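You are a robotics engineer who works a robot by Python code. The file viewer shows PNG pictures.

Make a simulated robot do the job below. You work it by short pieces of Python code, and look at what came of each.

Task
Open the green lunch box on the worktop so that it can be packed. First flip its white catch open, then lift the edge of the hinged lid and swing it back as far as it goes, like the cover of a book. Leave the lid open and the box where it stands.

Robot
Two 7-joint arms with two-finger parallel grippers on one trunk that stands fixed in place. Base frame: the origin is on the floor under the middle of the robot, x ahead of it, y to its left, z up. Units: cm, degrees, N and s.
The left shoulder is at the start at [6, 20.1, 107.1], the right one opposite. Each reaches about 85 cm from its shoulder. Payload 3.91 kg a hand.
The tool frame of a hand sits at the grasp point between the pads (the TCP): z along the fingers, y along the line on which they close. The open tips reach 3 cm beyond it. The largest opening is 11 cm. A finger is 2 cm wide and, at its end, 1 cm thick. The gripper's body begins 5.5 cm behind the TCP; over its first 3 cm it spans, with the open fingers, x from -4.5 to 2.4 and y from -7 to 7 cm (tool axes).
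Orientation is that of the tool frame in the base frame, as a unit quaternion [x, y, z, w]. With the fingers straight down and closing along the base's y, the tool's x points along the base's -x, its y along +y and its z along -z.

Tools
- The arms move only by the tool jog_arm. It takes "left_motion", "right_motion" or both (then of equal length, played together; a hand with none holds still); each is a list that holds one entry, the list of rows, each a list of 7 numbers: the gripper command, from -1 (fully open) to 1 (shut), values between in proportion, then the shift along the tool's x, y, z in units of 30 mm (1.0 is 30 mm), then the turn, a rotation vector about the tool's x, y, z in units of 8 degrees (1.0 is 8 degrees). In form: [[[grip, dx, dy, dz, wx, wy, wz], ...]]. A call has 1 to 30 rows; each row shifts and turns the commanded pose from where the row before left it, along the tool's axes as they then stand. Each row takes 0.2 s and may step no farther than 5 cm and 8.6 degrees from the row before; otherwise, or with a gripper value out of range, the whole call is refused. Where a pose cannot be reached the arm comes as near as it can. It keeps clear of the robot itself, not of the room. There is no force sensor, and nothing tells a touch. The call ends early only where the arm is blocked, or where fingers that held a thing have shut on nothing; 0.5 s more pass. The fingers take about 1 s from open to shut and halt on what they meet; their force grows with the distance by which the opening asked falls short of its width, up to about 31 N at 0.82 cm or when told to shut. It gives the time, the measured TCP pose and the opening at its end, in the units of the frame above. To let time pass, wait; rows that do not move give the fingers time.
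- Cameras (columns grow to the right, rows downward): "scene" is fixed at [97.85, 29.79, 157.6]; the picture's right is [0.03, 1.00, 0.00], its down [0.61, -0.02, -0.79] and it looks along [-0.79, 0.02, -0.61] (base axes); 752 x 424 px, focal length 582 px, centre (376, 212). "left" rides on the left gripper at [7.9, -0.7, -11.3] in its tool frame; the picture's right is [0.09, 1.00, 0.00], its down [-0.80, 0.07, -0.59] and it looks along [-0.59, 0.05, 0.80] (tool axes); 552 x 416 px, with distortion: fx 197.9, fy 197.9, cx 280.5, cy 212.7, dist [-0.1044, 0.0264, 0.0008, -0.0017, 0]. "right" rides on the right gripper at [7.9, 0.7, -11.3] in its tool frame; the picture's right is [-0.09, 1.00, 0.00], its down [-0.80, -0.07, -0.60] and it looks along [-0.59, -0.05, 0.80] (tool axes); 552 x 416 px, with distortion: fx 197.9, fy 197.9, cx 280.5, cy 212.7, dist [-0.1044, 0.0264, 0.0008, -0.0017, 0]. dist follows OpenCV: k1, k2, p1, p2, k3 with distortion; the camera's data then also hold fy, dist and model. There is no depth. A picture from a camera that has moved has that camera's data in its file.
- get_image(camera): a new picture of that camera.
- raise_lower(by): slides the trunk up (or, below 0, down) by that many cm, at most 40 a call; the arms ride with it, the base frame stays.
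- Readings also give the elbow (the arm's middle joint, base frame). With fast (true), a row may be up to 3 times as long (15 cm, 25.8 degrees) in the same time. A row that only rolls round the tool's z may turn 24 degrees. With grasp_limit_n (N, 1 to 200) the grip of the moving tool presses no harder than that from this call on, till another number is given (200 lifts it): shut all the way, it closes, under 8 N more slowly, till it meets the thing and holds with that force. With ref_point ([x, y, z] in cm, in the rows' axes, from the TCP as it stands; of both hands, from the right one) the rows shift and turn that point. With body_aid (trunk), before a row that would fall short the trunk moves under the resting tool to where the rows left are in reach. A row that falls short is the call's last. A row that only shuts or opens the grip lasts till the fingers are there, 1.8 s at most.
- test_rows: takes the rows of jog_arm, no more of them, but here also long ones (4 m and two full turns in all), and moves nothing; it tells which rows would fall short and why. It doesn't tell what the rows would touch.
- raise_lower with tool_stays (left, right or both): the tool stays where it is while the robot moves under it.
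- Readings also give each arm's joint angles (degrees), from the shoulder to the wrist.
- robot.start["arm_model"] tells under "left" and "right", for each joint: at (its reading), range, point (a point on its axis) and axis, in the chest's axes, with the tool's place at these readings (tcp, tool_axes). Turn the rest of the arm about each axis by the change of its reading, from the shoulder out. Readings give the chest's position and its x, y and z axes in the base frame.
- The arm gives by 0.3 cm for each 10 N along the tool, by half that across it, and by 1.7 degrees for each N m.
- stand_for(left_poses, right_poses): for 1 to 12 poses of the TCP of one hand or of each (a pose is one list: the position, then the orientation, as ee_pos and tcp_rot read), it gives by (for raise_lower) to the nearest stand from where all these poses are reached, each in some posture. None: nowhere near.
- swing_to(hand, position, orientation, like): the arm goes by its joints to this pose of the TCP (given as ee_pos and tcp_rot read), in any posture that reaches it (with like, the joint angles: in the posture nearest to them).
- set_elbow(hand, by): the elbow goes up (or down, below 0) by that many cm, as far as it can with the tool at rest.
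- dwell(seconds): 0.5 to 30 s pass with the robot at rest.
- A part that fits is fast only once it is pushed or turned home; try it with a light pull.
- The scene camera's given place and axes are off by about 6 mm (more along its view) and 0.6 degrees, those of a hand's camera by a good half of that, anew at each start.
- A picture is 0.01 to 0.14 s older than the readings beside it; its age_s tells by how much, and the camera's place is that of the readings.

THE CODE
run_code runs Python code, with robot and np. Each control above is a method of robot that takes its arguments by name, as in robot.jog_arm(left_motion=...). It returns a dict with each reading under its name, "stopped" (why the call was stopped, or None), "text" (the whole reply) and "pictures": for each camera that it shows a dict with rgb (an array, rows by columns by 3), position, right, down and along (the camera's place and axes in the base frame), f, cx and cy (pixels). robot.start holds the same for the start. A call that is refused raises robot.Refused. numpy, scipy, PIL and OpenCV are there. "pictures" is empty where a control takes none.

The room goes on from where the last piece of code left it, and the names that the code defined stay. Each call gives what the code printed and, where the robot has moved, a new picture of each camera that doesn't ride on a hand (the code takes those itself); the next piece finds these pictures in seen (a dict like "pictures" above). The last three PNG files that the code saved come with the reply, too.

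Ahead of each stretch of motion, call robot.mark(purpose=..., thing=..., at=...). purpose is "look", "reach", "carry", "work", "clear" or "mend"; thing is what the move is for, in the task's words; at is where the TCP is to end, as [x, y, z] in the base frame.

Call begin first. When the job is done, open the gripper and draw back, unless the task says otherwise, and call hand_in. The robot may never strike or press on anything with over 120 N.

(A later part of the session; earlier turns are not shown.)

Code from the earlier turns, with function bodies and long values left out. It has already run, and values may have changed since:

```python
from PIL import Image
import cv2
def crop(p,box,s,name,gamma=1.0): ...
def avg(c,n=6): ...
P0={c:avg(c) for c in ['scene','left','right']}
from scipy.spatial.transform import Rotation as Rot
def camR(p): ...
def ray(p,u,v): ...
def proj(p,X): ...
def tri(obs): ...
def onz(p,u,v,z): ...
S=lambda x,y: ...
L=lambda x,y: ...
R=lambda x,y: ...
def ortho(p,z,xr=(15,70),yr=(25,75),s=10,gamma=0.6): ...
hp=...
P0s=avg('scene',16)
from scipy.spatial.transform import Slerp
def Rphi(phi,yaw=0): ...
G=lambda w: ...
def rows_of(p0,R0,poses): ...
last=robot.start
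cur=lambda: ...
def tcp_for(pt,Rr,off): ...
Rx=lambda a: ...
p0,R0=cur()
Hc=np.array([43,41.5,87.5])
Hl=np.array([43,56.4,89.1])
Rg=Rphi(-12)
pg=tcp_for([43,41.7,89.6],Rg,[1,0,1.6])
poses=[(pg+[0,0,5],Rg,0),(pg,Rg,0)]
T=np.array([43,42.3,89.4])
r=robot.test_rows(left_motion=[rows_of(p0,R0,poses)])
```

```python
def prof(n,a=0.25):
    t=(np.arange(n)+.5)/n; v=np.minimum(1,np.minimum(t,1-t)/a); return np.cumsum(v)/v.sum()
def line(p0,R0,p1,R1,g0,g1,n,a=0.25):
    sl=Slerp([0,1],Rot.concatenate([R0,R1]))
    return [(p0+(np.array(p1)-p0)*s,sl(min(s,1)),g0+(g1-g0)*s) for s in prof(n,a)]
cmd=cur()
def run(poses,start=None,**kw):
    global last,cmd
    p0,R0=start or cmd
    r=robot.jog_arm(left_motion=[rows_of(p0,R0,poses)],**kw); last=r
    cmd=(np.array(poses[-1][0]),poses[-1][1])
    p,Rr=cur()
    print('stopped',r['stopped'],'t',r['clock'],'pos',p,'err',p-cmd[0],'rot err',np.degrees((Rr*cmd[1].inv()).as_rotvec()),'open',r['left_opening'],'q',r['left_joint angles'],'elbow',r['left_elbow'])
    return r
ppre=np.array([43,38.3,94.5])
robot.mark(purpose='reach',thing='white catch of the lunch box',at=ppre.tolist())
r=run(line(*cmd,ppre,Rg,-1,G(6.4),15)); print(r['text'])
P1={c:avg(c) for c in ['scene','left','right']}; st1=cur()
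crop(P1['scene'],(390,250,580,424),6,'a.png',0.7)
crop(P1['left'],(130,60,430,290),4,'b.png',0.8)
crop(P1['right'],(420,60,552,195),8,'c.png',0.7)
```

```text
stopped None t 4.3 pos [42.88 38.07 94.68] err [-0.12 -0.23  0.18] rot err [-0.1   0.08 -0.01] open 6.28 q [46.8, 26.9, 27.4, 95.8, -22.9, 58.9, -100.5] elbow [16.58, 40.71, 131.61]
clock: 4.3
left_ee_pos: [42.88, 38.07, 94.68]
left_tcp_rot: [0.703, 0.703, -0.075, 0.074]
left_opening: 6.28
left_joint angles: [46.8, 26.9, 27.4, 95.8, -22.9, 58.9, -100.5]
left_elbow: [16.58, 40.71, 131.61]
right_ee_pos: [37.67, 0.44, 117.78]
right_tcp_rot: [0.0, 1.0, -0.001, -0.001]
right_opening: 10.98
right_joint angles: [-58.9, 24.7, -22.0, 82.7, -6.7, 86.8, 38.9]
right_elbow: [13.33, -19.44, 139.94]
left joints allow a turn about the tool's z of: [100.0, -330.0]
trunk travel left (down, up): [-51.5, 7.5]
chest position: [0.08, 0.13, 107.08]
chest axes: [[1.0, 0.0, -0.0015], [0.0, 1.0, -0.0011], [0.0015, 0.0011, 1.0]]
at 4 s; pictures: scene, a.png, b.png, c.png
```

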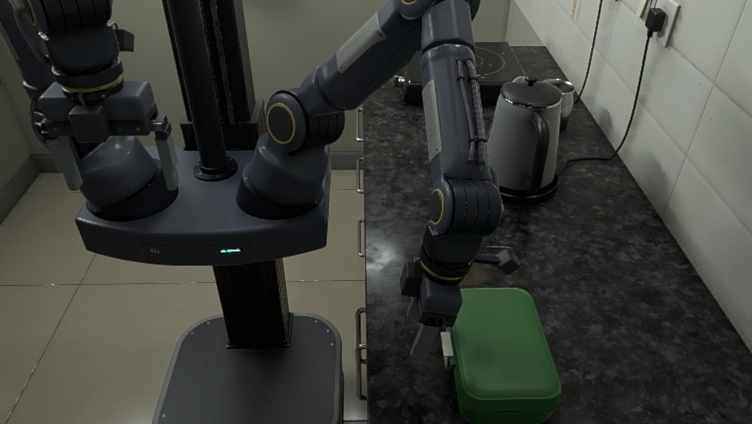

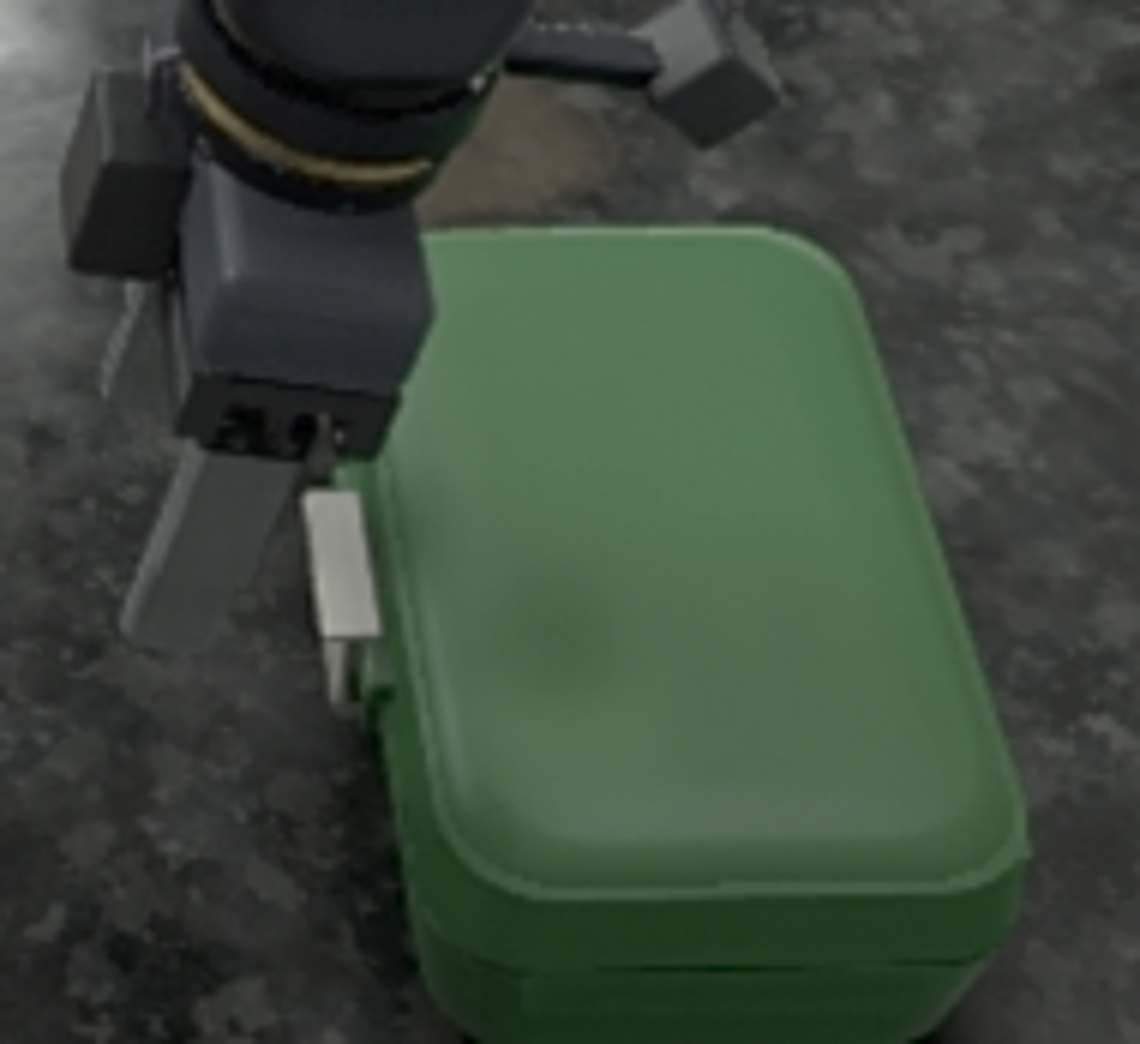

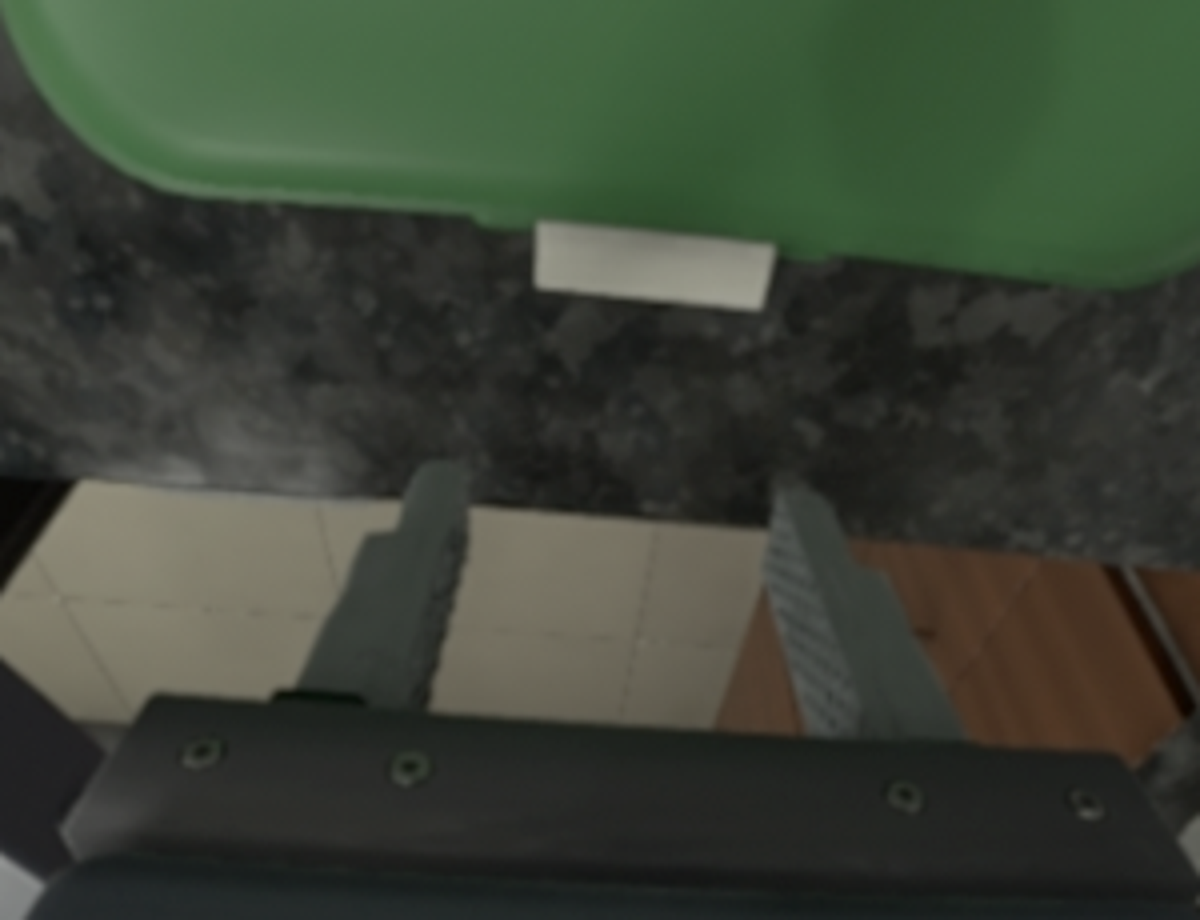

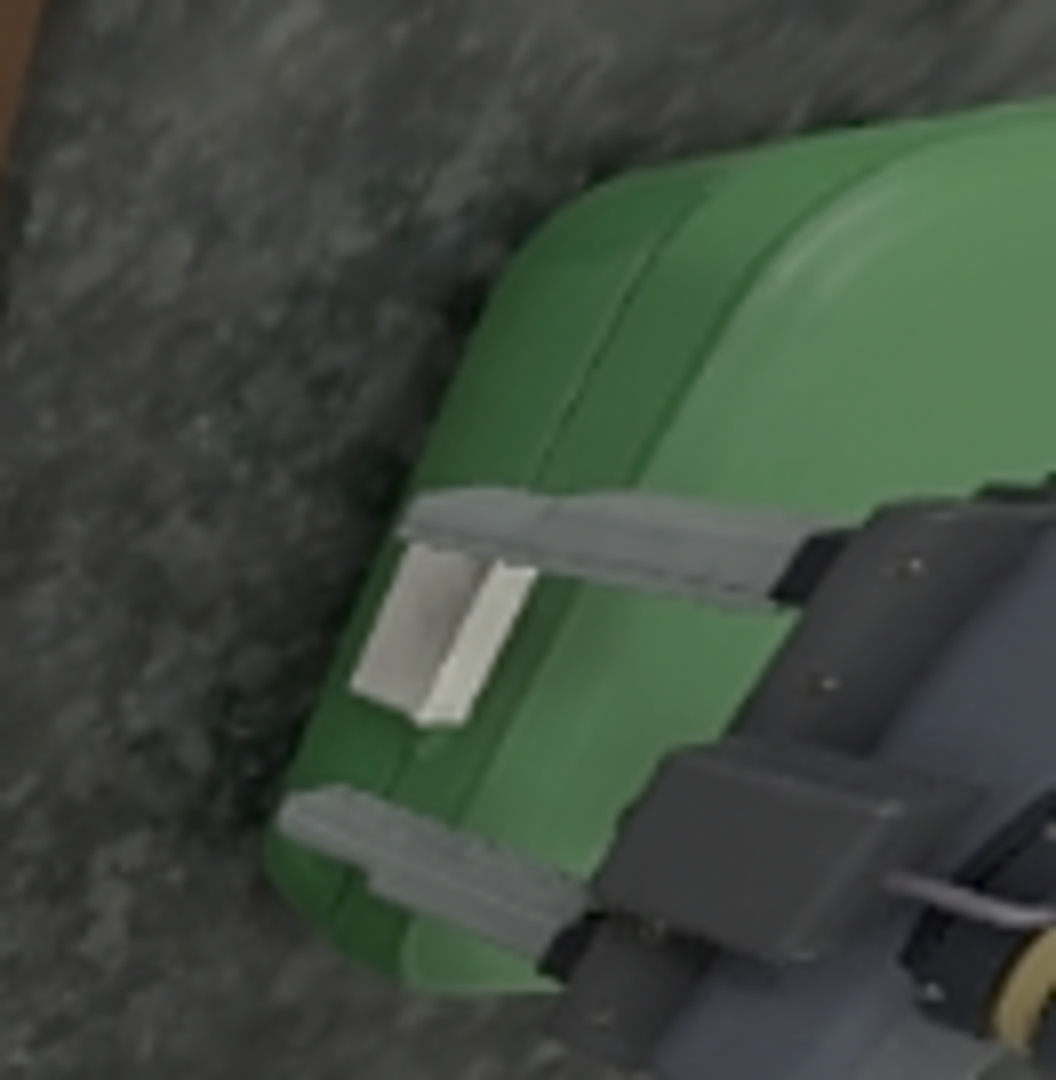

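```python
from PIL import ImageDraw
def boxedges(lo,hi):
    import itertools
    c=np.array(list(itertools.product(*zip(lo,hi)))); E=[]
    for i in range(8):
        for b in (1,2,4):
            if not i&b: E.append(c[[i,i|b]])
    return E
def fingers(p,Rr,w):
    E=[]
    for s in (1,-1): E+=[p+Rr.apply(e) for e in boxedges([-1,s*w/2,0],[1,s*(w/2+1),3])]
    return E
def over(p,box,s,name,E,gamma=0.7,off=(0,0)):
    a=(255*(p['rgb']/255.)**gamma).astype(np.uint8)
    im=Image.fromarray(a).crop(box); im=im.resize((im.width*s,im.height*s),Image.BICUBIC); d=ImageDraw.Draw(im)
    for e in E:
        uv=(proj(p,e)+off+.5-box[:2])*s; d.line([tuple(q) for q in uv],fill=(255,60,60),width=1)
    im.save(name)
E=fingers(*st1,6.28)
over(P1['scene'],(398,295,468,375),14,'a.png',E,0.55)
over(P1['left'],(215,100,355,225),8,'b.png',E,0.6)
over(P1['right'],(445,110,510,180),15,'c.png',E)
```

```text
at 4 s; pictures: a.png, b.png, c.png
```

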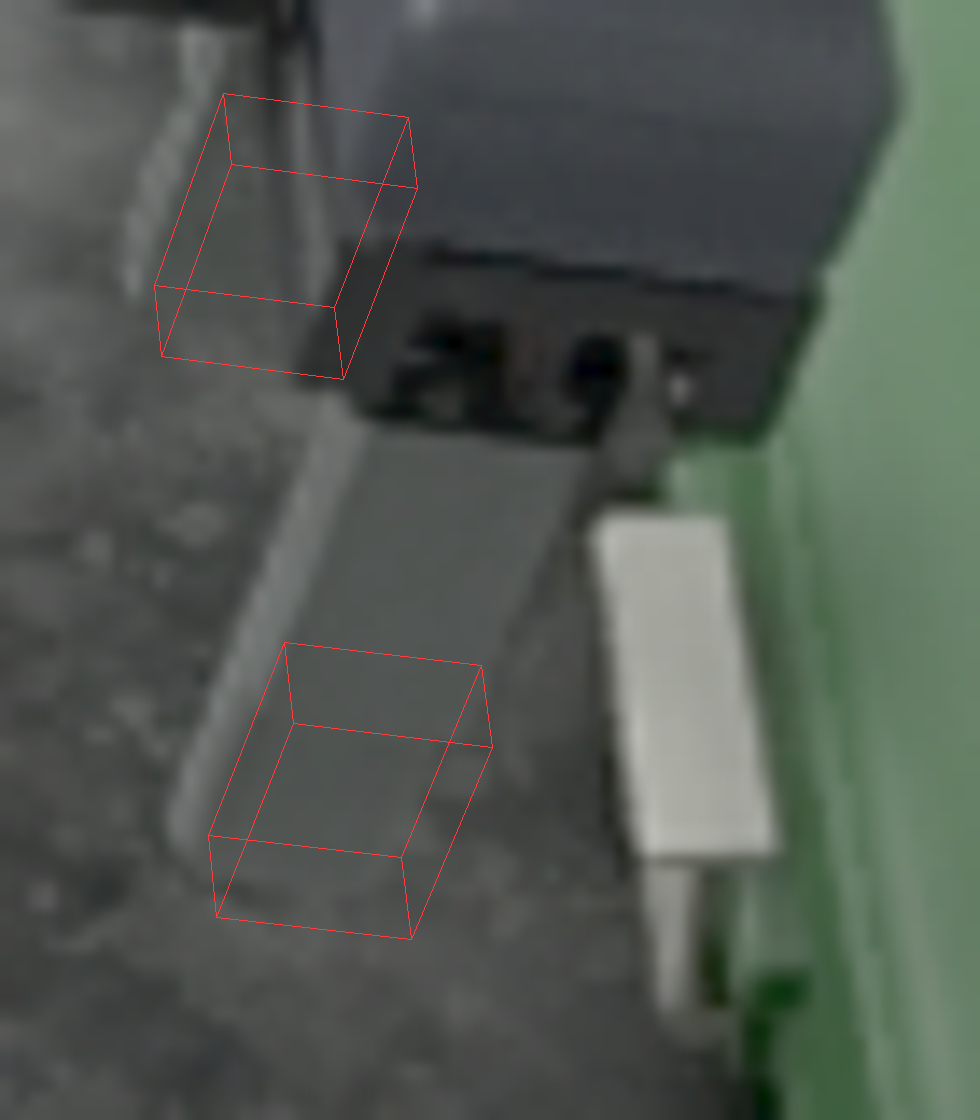

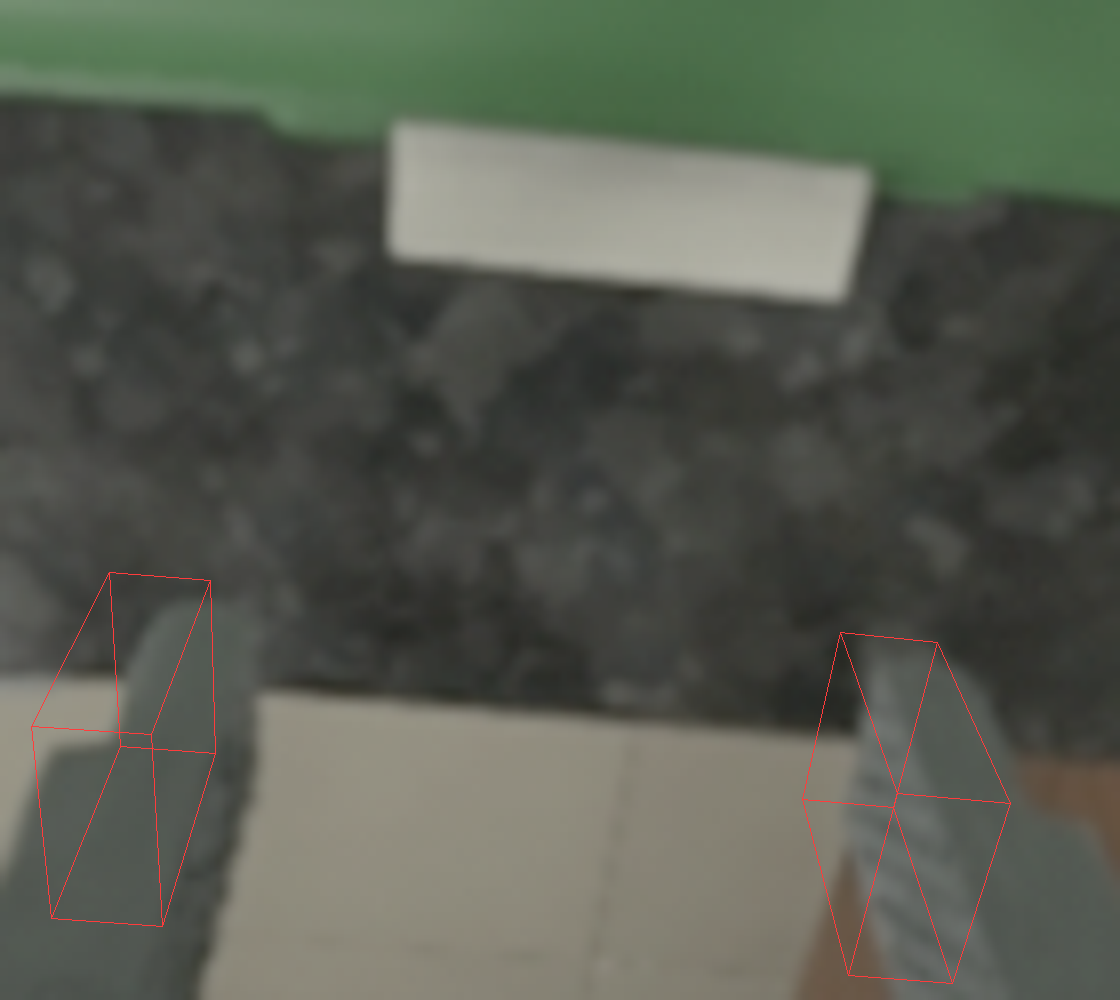

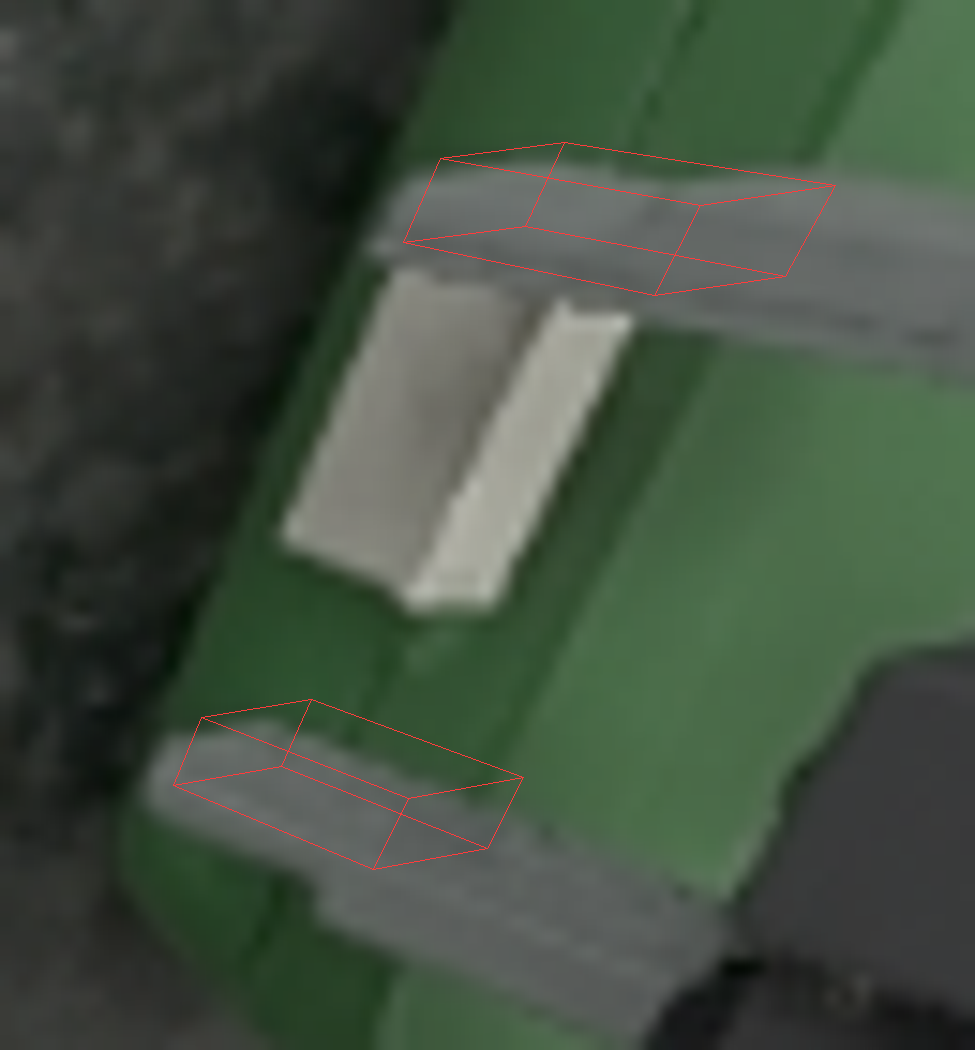

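```python
OFF={'scene':np.array([-39,-8])/14,'left':np.array([44,21])/8,'right':np.array([-37,18])/15}
def ob(Pk,c,org,s): return lambda x,y:(Pk[c],org[0]+x/s-.5-OFF[c][0],org[1]+y/s-.5-OFF[c][1])
S1=ob(P1,'scene',(398,295),14);L1=ob(P1,'left',(215,100),8);R1=ob(P1,'right',(445,110),15)
S2=ob(P1,'scene',(432,322),20);R2=ob(P0,'right',(455,112),20)
pts={'top in -x':[S1(724,514),L1(391,120),R1(636,316)],
'top out -x':[S1(590,514),L1(388,259),R1(548,312)],
'top in +x':[S1(776,854),L1(873,166),R1(494,610)],
'top out +x':[S1(638,855),L1(845,302),R1(405,607)],
'bot out +x':[S1(662,1010),R1(282,538)],
'tab out -x':[S2(268,118),L1(272,136),R2(640,195)],
'tab out +x':[S2(385,860),L1(975,206),R1(405,670)],
}
for k,o in pts.items():
    print(k,*tri(o))
    if len(o)==3: print('   ',tri(o[:2])[0],tri(o[1:])[0],tri([o[0],o[2]])[0])
def onx(p,u,v,x):
    o,d=ray(p,u,v); return o+d*(x-o[0])/d[0]
xe=tri(pts['top out +x'])[0][0]
print('barrel',onx(*S2(315,915),xe),onx(*S2(315,955),xe),onx(*S2(370,920),xe),'plate',onx(*S2(243,700),xe),onx(*S2(315,700),xe),onx(*S2(262,900),xe),onx(*S2(310,900),xe))
print('tab',[onx(*S2(*q),xe+1) for q in [(385,860),(475,855),(470,905),(395,905)]])
S3=ob(P1,'scene',(420,274),7);R3=ob(P0,'right',(440,60),8)
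for z in (91,91.5):
    print(z,[onz(*S3(*q),z) for q in [(200,200),(294,750),(430,882),(880,874),(985,770),(800,200),(330,100),(680,97)]])
    print('   R',[onz(*R3(*q),z) for q in [(590,280),(255,905),(300,993),(570,975),(880,685)]],'L',onz(*L1(100,100),z),onz(*L1(1100,203),z))
for z in (88.7,89,89.3):
    print(z,[onz(*S3(*q),z) for q in [(410,963),(860,957)]],[onz(*R3(*q),z) for q in [(490,255),(185,890)]])
```

```text
top in -x [40.97 42.66 90.22] [0.27 0.08 0.33]
    [40.93 42.8  90.5 ] [41.04 42.56 90.01] [41.03 42.63 90.26]
top out -x [40.9  41.33 90.19] [0.22 0.07 0.25]
    [40.87 41.45 90.39] [40.97 41.28 89.99] [40.92 41.26 90.27]
top in +x [45.15 42.69 90.07] [0.14 0.04 0.14]
    [45.12 42.76 90.19] [45.18 42.62 89.99] [45.17 42.72 90.05]
top out +x [45.1  41.34 90.02] [0.12 0.04 0.11]
    [45.11 41.4  90.17] [45.15 41.29 89.92] [45.07 41.34 90.  ]
bot out +x [44.95 41.76 87.21] [0.18 0.18]
tab out -x [39.66 42.26 89.64] [0.22 0.12 0.16]
    [39.83 42.37 90.04] [39.71 42.17 89.48] [39.58 42.3  89.59]
tab out +x [46.25 42.27 89.54] [0.13 0.07 0.09]
    [46.25 42.32 89.66] [46.26 42.18 89.51] [46.25 42.33 89.48]
barrel [45.1  42.21 87.46] [45.1  42.24 86.99] [45.1  42.62 87.39] plate [45.1  41.49 89.96] [45.1  42.01 89.94] [45.1  41.8  87.65] [45.1  42.16 87.64]
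tab [array([46.1 , 42.42, 89.4 ]), array([46.1 , 43.06, 89.43]), array([46.1 , 43.08, 88.86]), array([46.1 , 42.54, 88.88])]
91 [array([35.56, 43.31, 91.  ]), array([50.01, 43.22, 91.  ]), array([53.02, 45.34, 91.  ]), array([53.11, 53.84, 91.  ]), array([50.88, 56.47, 91.  ]), array([35.96, 56.6 , 91.  ]), array([32.57, 46.68, 91.  ]), array([32.72, 54.66, 91.  ])]
   R [array([35.15, 42.82, 91.  ]), array([50.23, 43.01, 91.  ]), array([53.22, 45.93, 91.  ]), array([53.2 , 54.16, 91.  ]), array([45.15, 56.23, 91.  ])] L [38.62 42.97 91.  ] [46.89 42.95 91.  ]
91.5 [array([36.03, 43.21, 91.5 ]), array([50.37, 43.12, 91.5 ]), array([53.36, 45.22, 91.5 ]), array([53.44, 53.66, 91.5 ]), array([51.23, 56.27, 91.5 ]), array([36.43, 56.4 , 91.5 ]), array([33.06, 46.55, 91.5 ]), array([33.21, 54.47, 91.5 ])]
   R [array([35.08, 42.27, 91.5 ]), array([49.97, 42.46, 91.5 ]), array([52.91, 45.34, 91.5 ]), array([52.9 , 53.46, 91.5 ]), array([44.95, 55.5 , 91.5 ])] L [38.76 43.17 91.5 ] [46.71 43.15 91.5 ]
88.7 [array([53.23, 45.18, 88.7 ]), array([53.37, 53.8 , 88.7 ])] [array([34.72, 42.69, 88.7 ]), array([50.82, 43.  , 88.7 ])]
89 [array([53.43, 45.11, 89.  ]), array([53.56, 53.7 , 89.  ])] [array([34.68, 42.38, 89.  ]), array([50.67, 42.69, 89.  ])]
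89.3 [array([53.62, 45.04, 89.3 ]), array([53.75, 53.59, 89.3 ])] [array([34.65, 42.07, 89.3 ]), array([50.51, 42.38, 89.3 ])]
at 4 s; pictures: none, as the robot has not moved
```

```python
def corr(p,c):
    q=dict(p); q['cx']=p['cx']+OFF[c][0]; q['cy']=p['cy']+OFF[c][1]; return q
for z in np.arange(83.5,85.6,0.5):
    out=[]
    for c in ('scene','right'):
        a=ortho(corr(P0[c],c),z,(38,48),(32,39))[:,:,0].astype(np.float32); b=ortho(corr(P1['left'],'left'),z,(36.5,49.5),(30.5,40.5))[:,:,0].astype(np.float32)
        b=np.minimum(b,120)
        m=cv2.matchTemplate(hp(b),hp(a)[:,:50],cv2.TM_CCOEFF_NORMED); i=np.unravel_index(m.argmax(),m.shape); out+=[m.max().round(2),(np.array(i)-15)/10]
    print(z,out)
cmd=(cur()[0],cmd[1])
pg=tcp_for([43,42.05,89.5],Rg,[1,0,1.7]); print(pg)
robot.mark(purpose='reach',thing='white catch of the lunch box',at=pg.tolist())
p0=cmd[0]; pm=np.array([43,39.6,pg[2]+0.3])
poses=[((1-s)**2*p0+2*s*(1-s)*pm+s*s*pg,Rg,G(6.4)) for s in prof(6,0.35)]
r=run(poses)
def look(n=4):
    global PK
    PK={c:corr(avg(c,n),c) for c in ['scene','left','right']}; return PK
P2=look(); E=fingers(*cur(),last['left_opening'])
over(P2['scene'],(410,300,490,390),12,'a.png',E,0.55)
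over(P2['left'],(215,110,355,235),8,'b.png',E,0.6)
over(P2['right'],(450,105,520,175),15,'c.png',E)
```

```text
83.5 [np.float32(0.9), array([ 0.5, -0.6]), np.float32(0.94), array([-0.6, -1. ])]
84.0 [np.float32(0.89), array([ 0.1, -0.2]), np.float32(0.93), array([-0.5, -0.3])]
84.5 [np.float32(0.85), array([-0.2,  0.2]), np.float32(0.91), array([-0.3,  0.4])]
85.0 [np.float32(0.83), array([-0.6,  0.6]), np.float32(0.88), array([-0.2,  1.1])]
85.5 [np.float32(0.8), array([-0.9,  1. ]), np.float32(0.82), array([0. , 1.8])]
[43.   41.43 91.37]
stopped None t 6.0 pos [43.07 41.48 91.38] err [0.07 0.05 0.01] rot err [-0.26  0.24 -0.03] open 6.28 q [49.5, 31.9, 25.6, 92.1, -24.3, 57.2, -104.7] elbow [17.57, 42.51, 129.4]
at 6 s; pictures: scene, a.png, b.png, c.png
```

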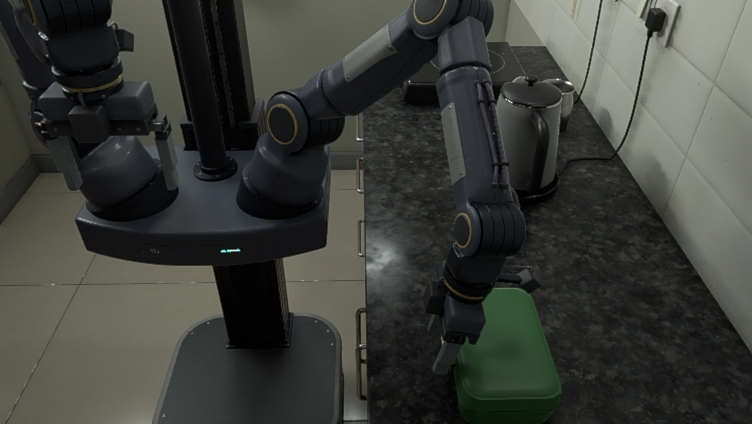

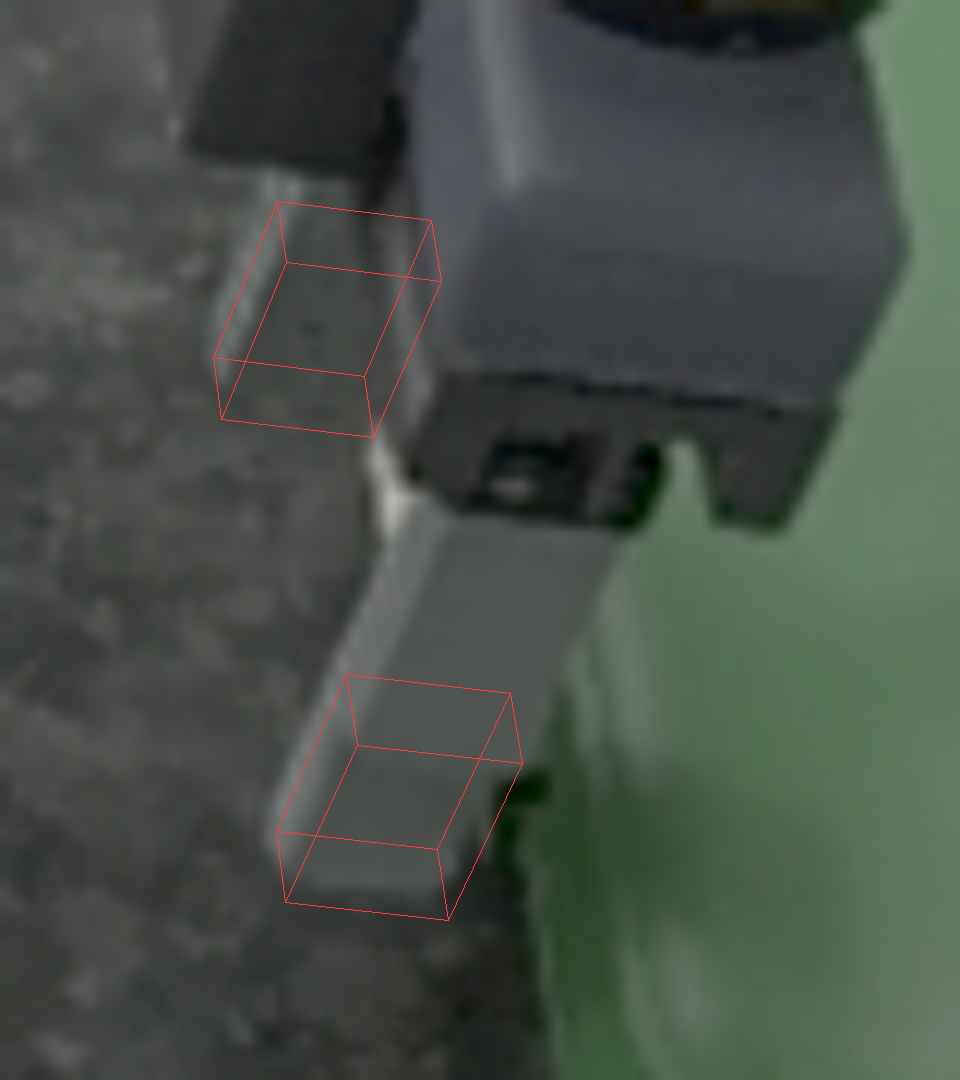

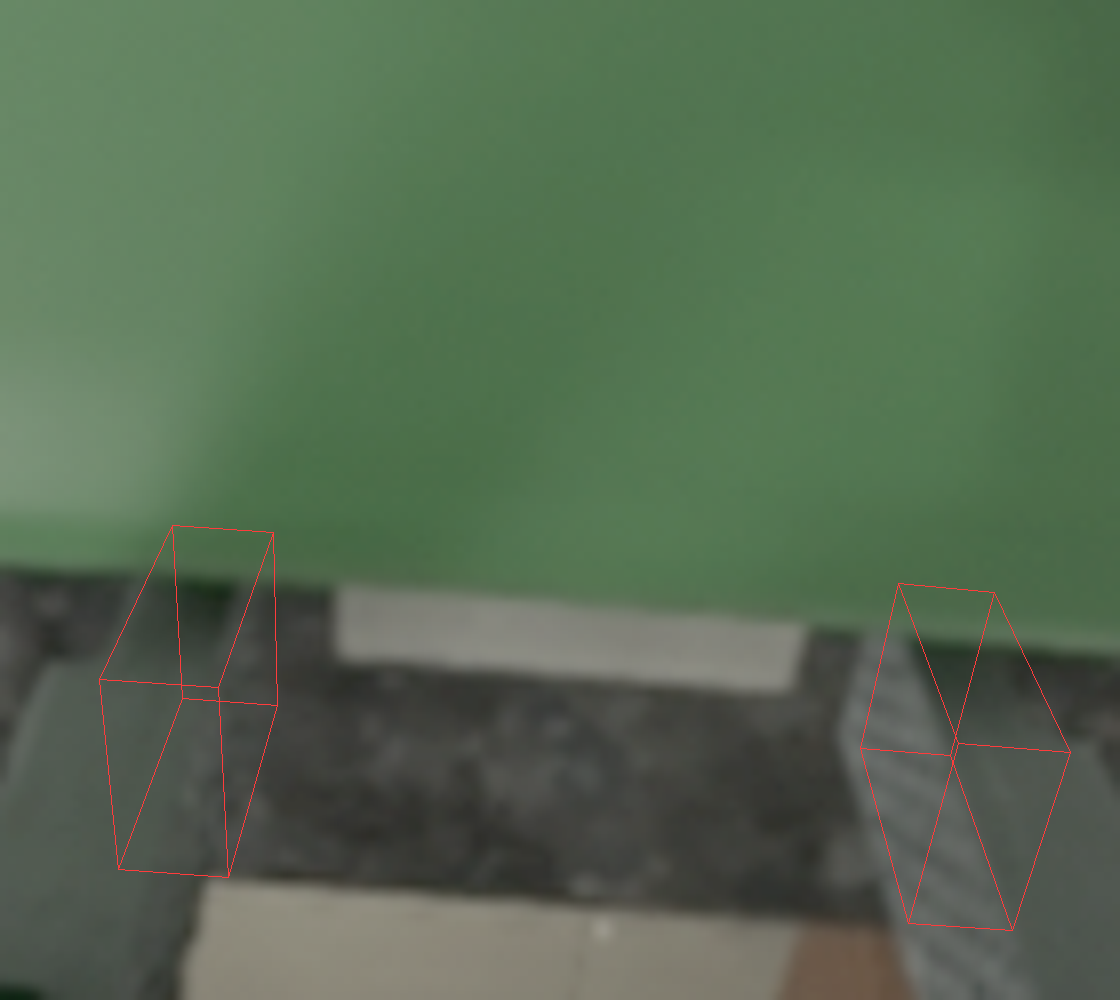

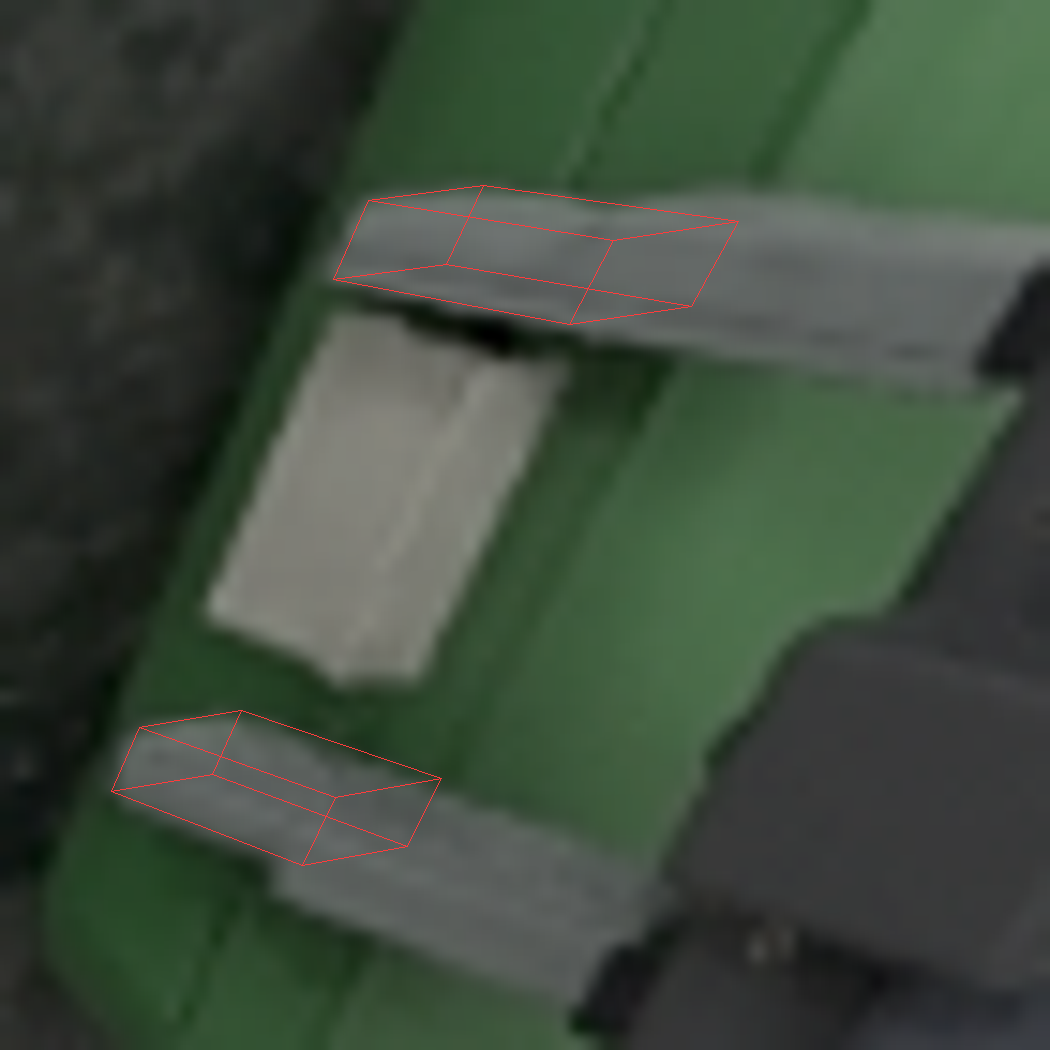

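```python
Hc=np.array([43,42.15,87.45])
robot.mark(purpose='work',thing='white catch of the lunch box',at=pg.tolist())
r=run([(cmd[0],cmd[1],1)],grasp_limit_n=15)
P3=look(); E=[]
over(P3['scene'],(390,270,580,424),6,'a.png',E,0.55)
over(P3['left'],(215,110,355,235),8,'b.png',E,0.6)
over(P3['right'],(450,105,520,175),15,'c.png',E)
```

```text
stopped None t 7.3 pos [43.07 41.47 91.36] err [ 0.07  0.04 -0.01] rot err [-0.01  0.01  0.08] open 4.35 q [49.5, 31.8, 25.6, 92.3, -24.4, 56.9, -104.6] elbow [17.78, 42.9, 129.77]
at 7 s; pictures: scene, a.png, b.png, c.png
```

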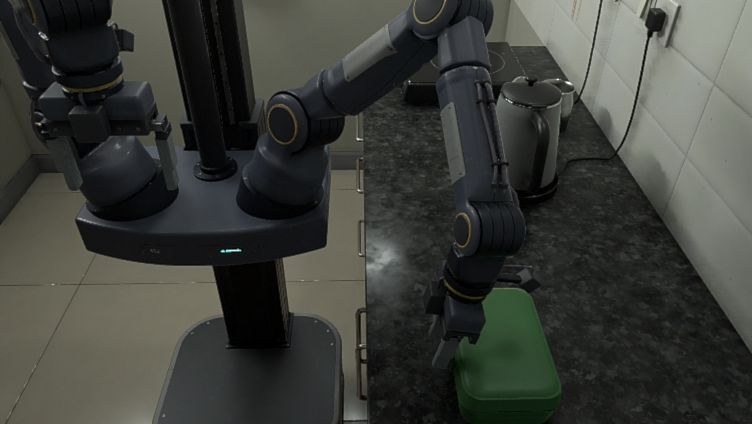

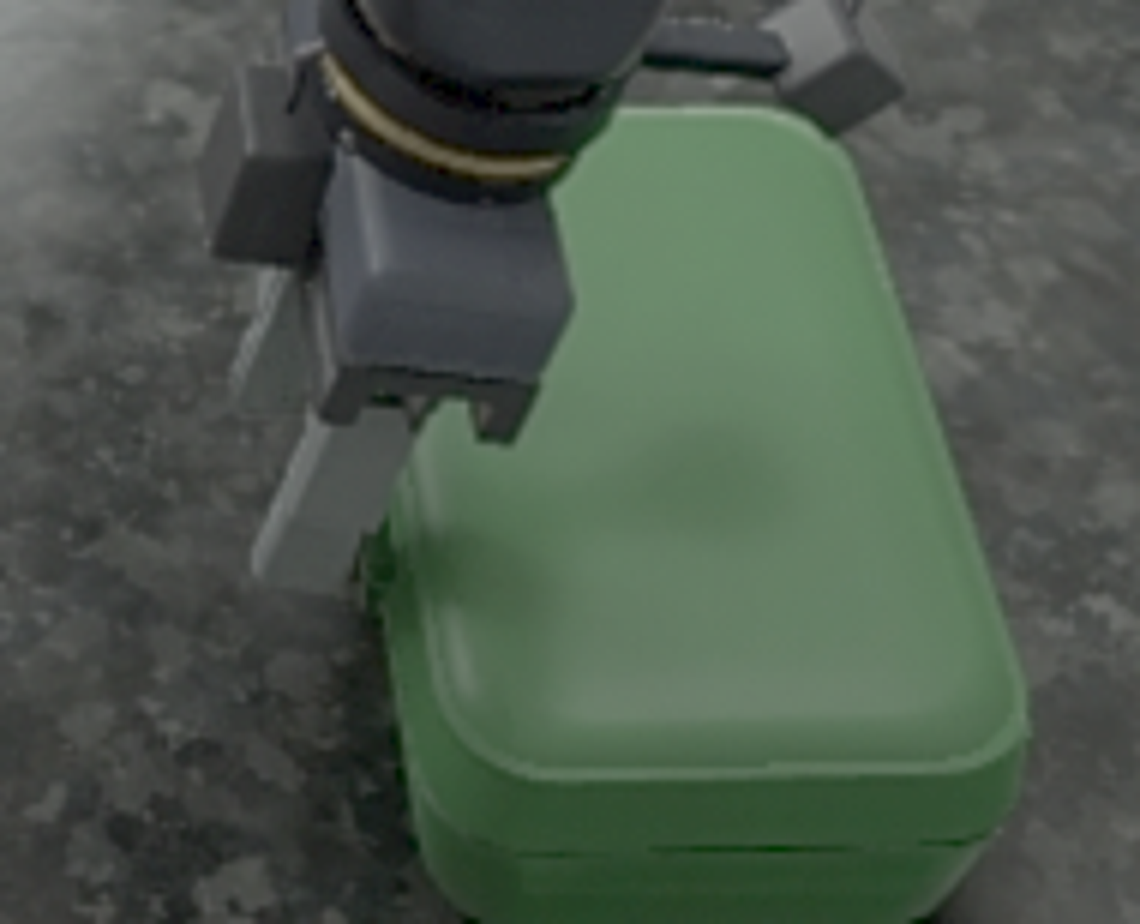

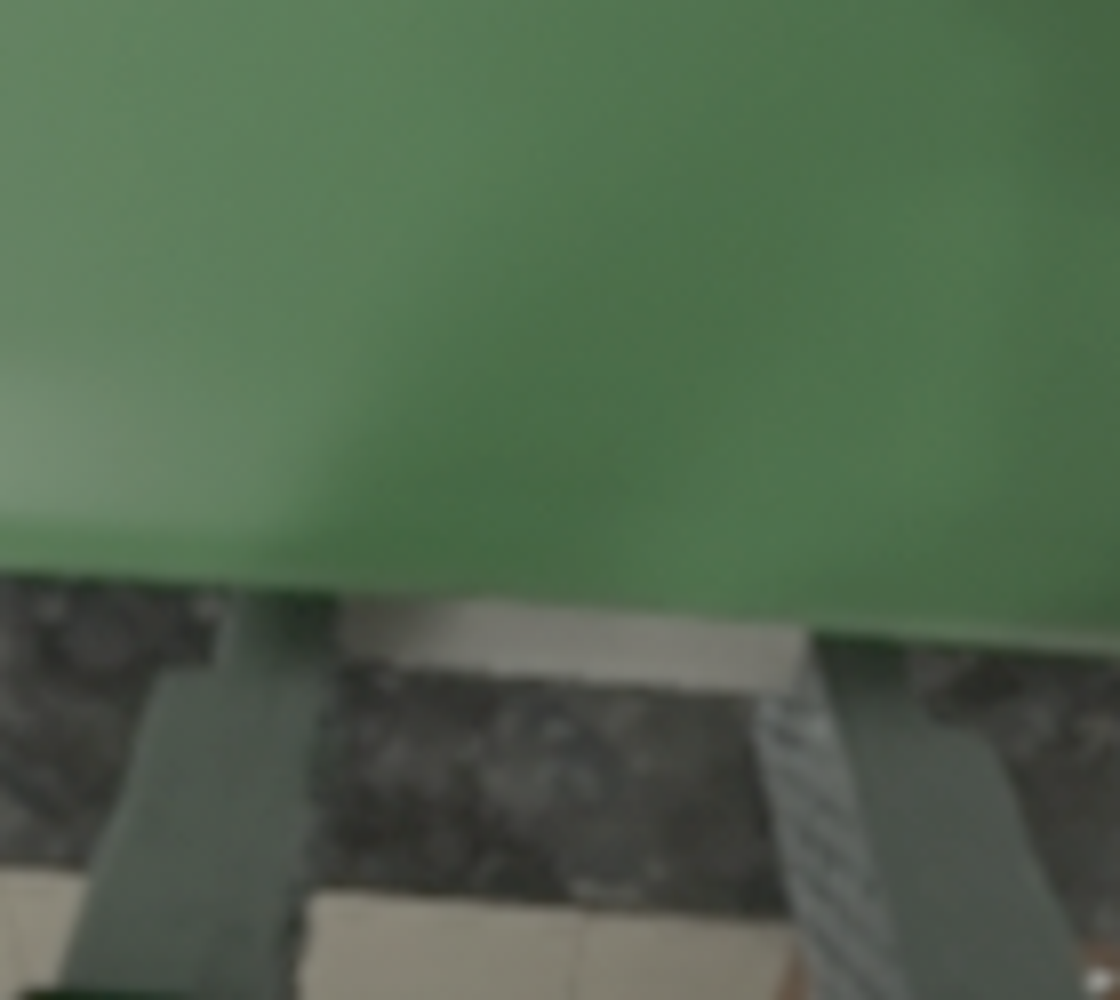

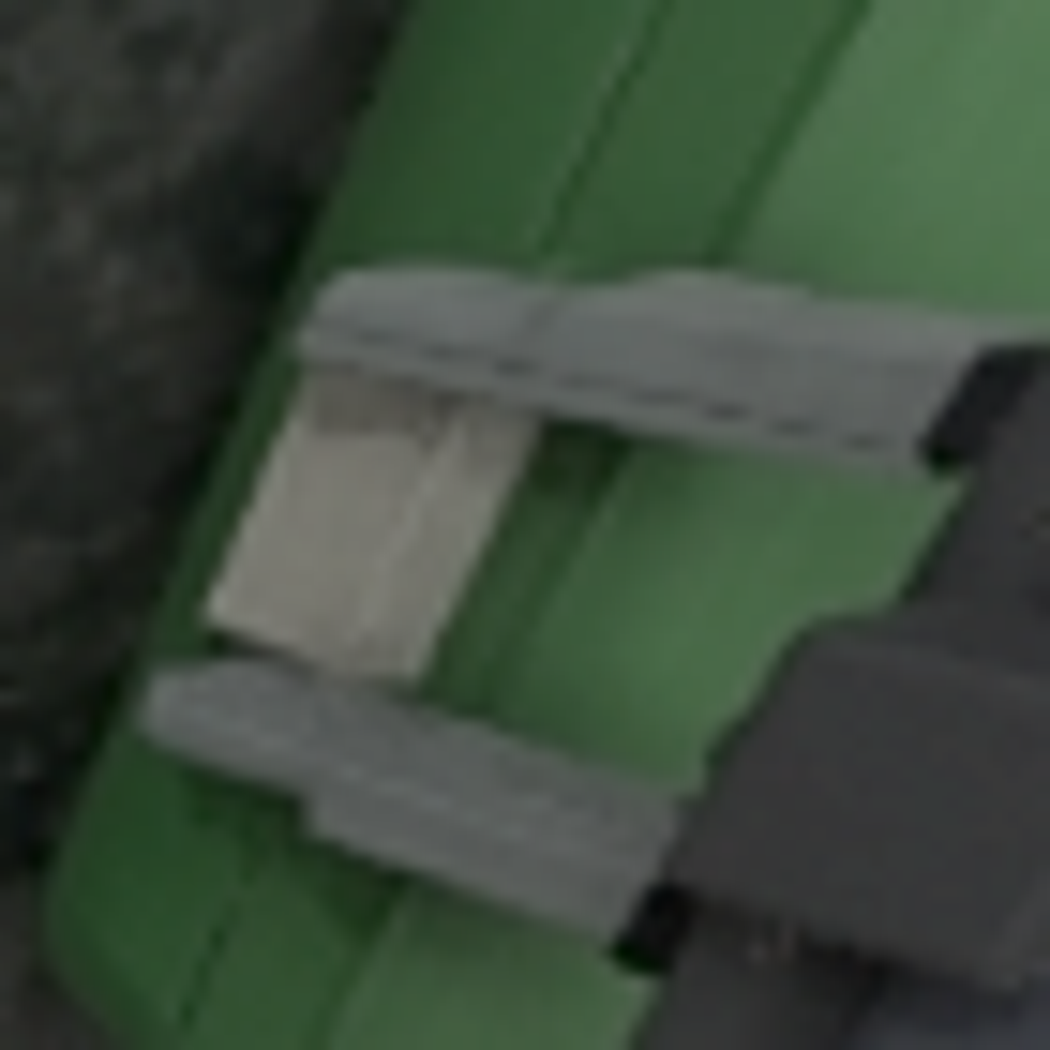

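```python
def carc(t0,t1,n,g=1): return [(Hc+Rx(t).apply(pg-Hc),Rx(t)*Rg,g) for t in t0+(t1-t0)*prof(n,0.25)]
poses=carc(0,20,5)
robot.mark(purpose='work',thing='white catch of the lunch box',at=poses[-1][0].tolist())
r=run(poses)
def show(E=[]):
    look()
    over(PK['scene'],(390,270,580,424),6,'a.png',E,0.55)
    over(PK['left'],(185,80,385,255),6,'b.png',E,0.6)
    over(PK['right'],(440,95,520,185),12,'c.png',E)
    return PK
P4=show()
```

```text
stopped None t 8.7 pos [43.04 40.3  90.78] err [ 0.04  0.17 -0.11] rot err [ 0.19 -0.09  0.08] open 4.35 q [33.1, 28.7, 14.9, 102.2, -46.6, 49.3, -79.4] elbow [19.48, 38.64, 131.89]
at 9 s; pictures: scene, a.png, b.png, c.png
```

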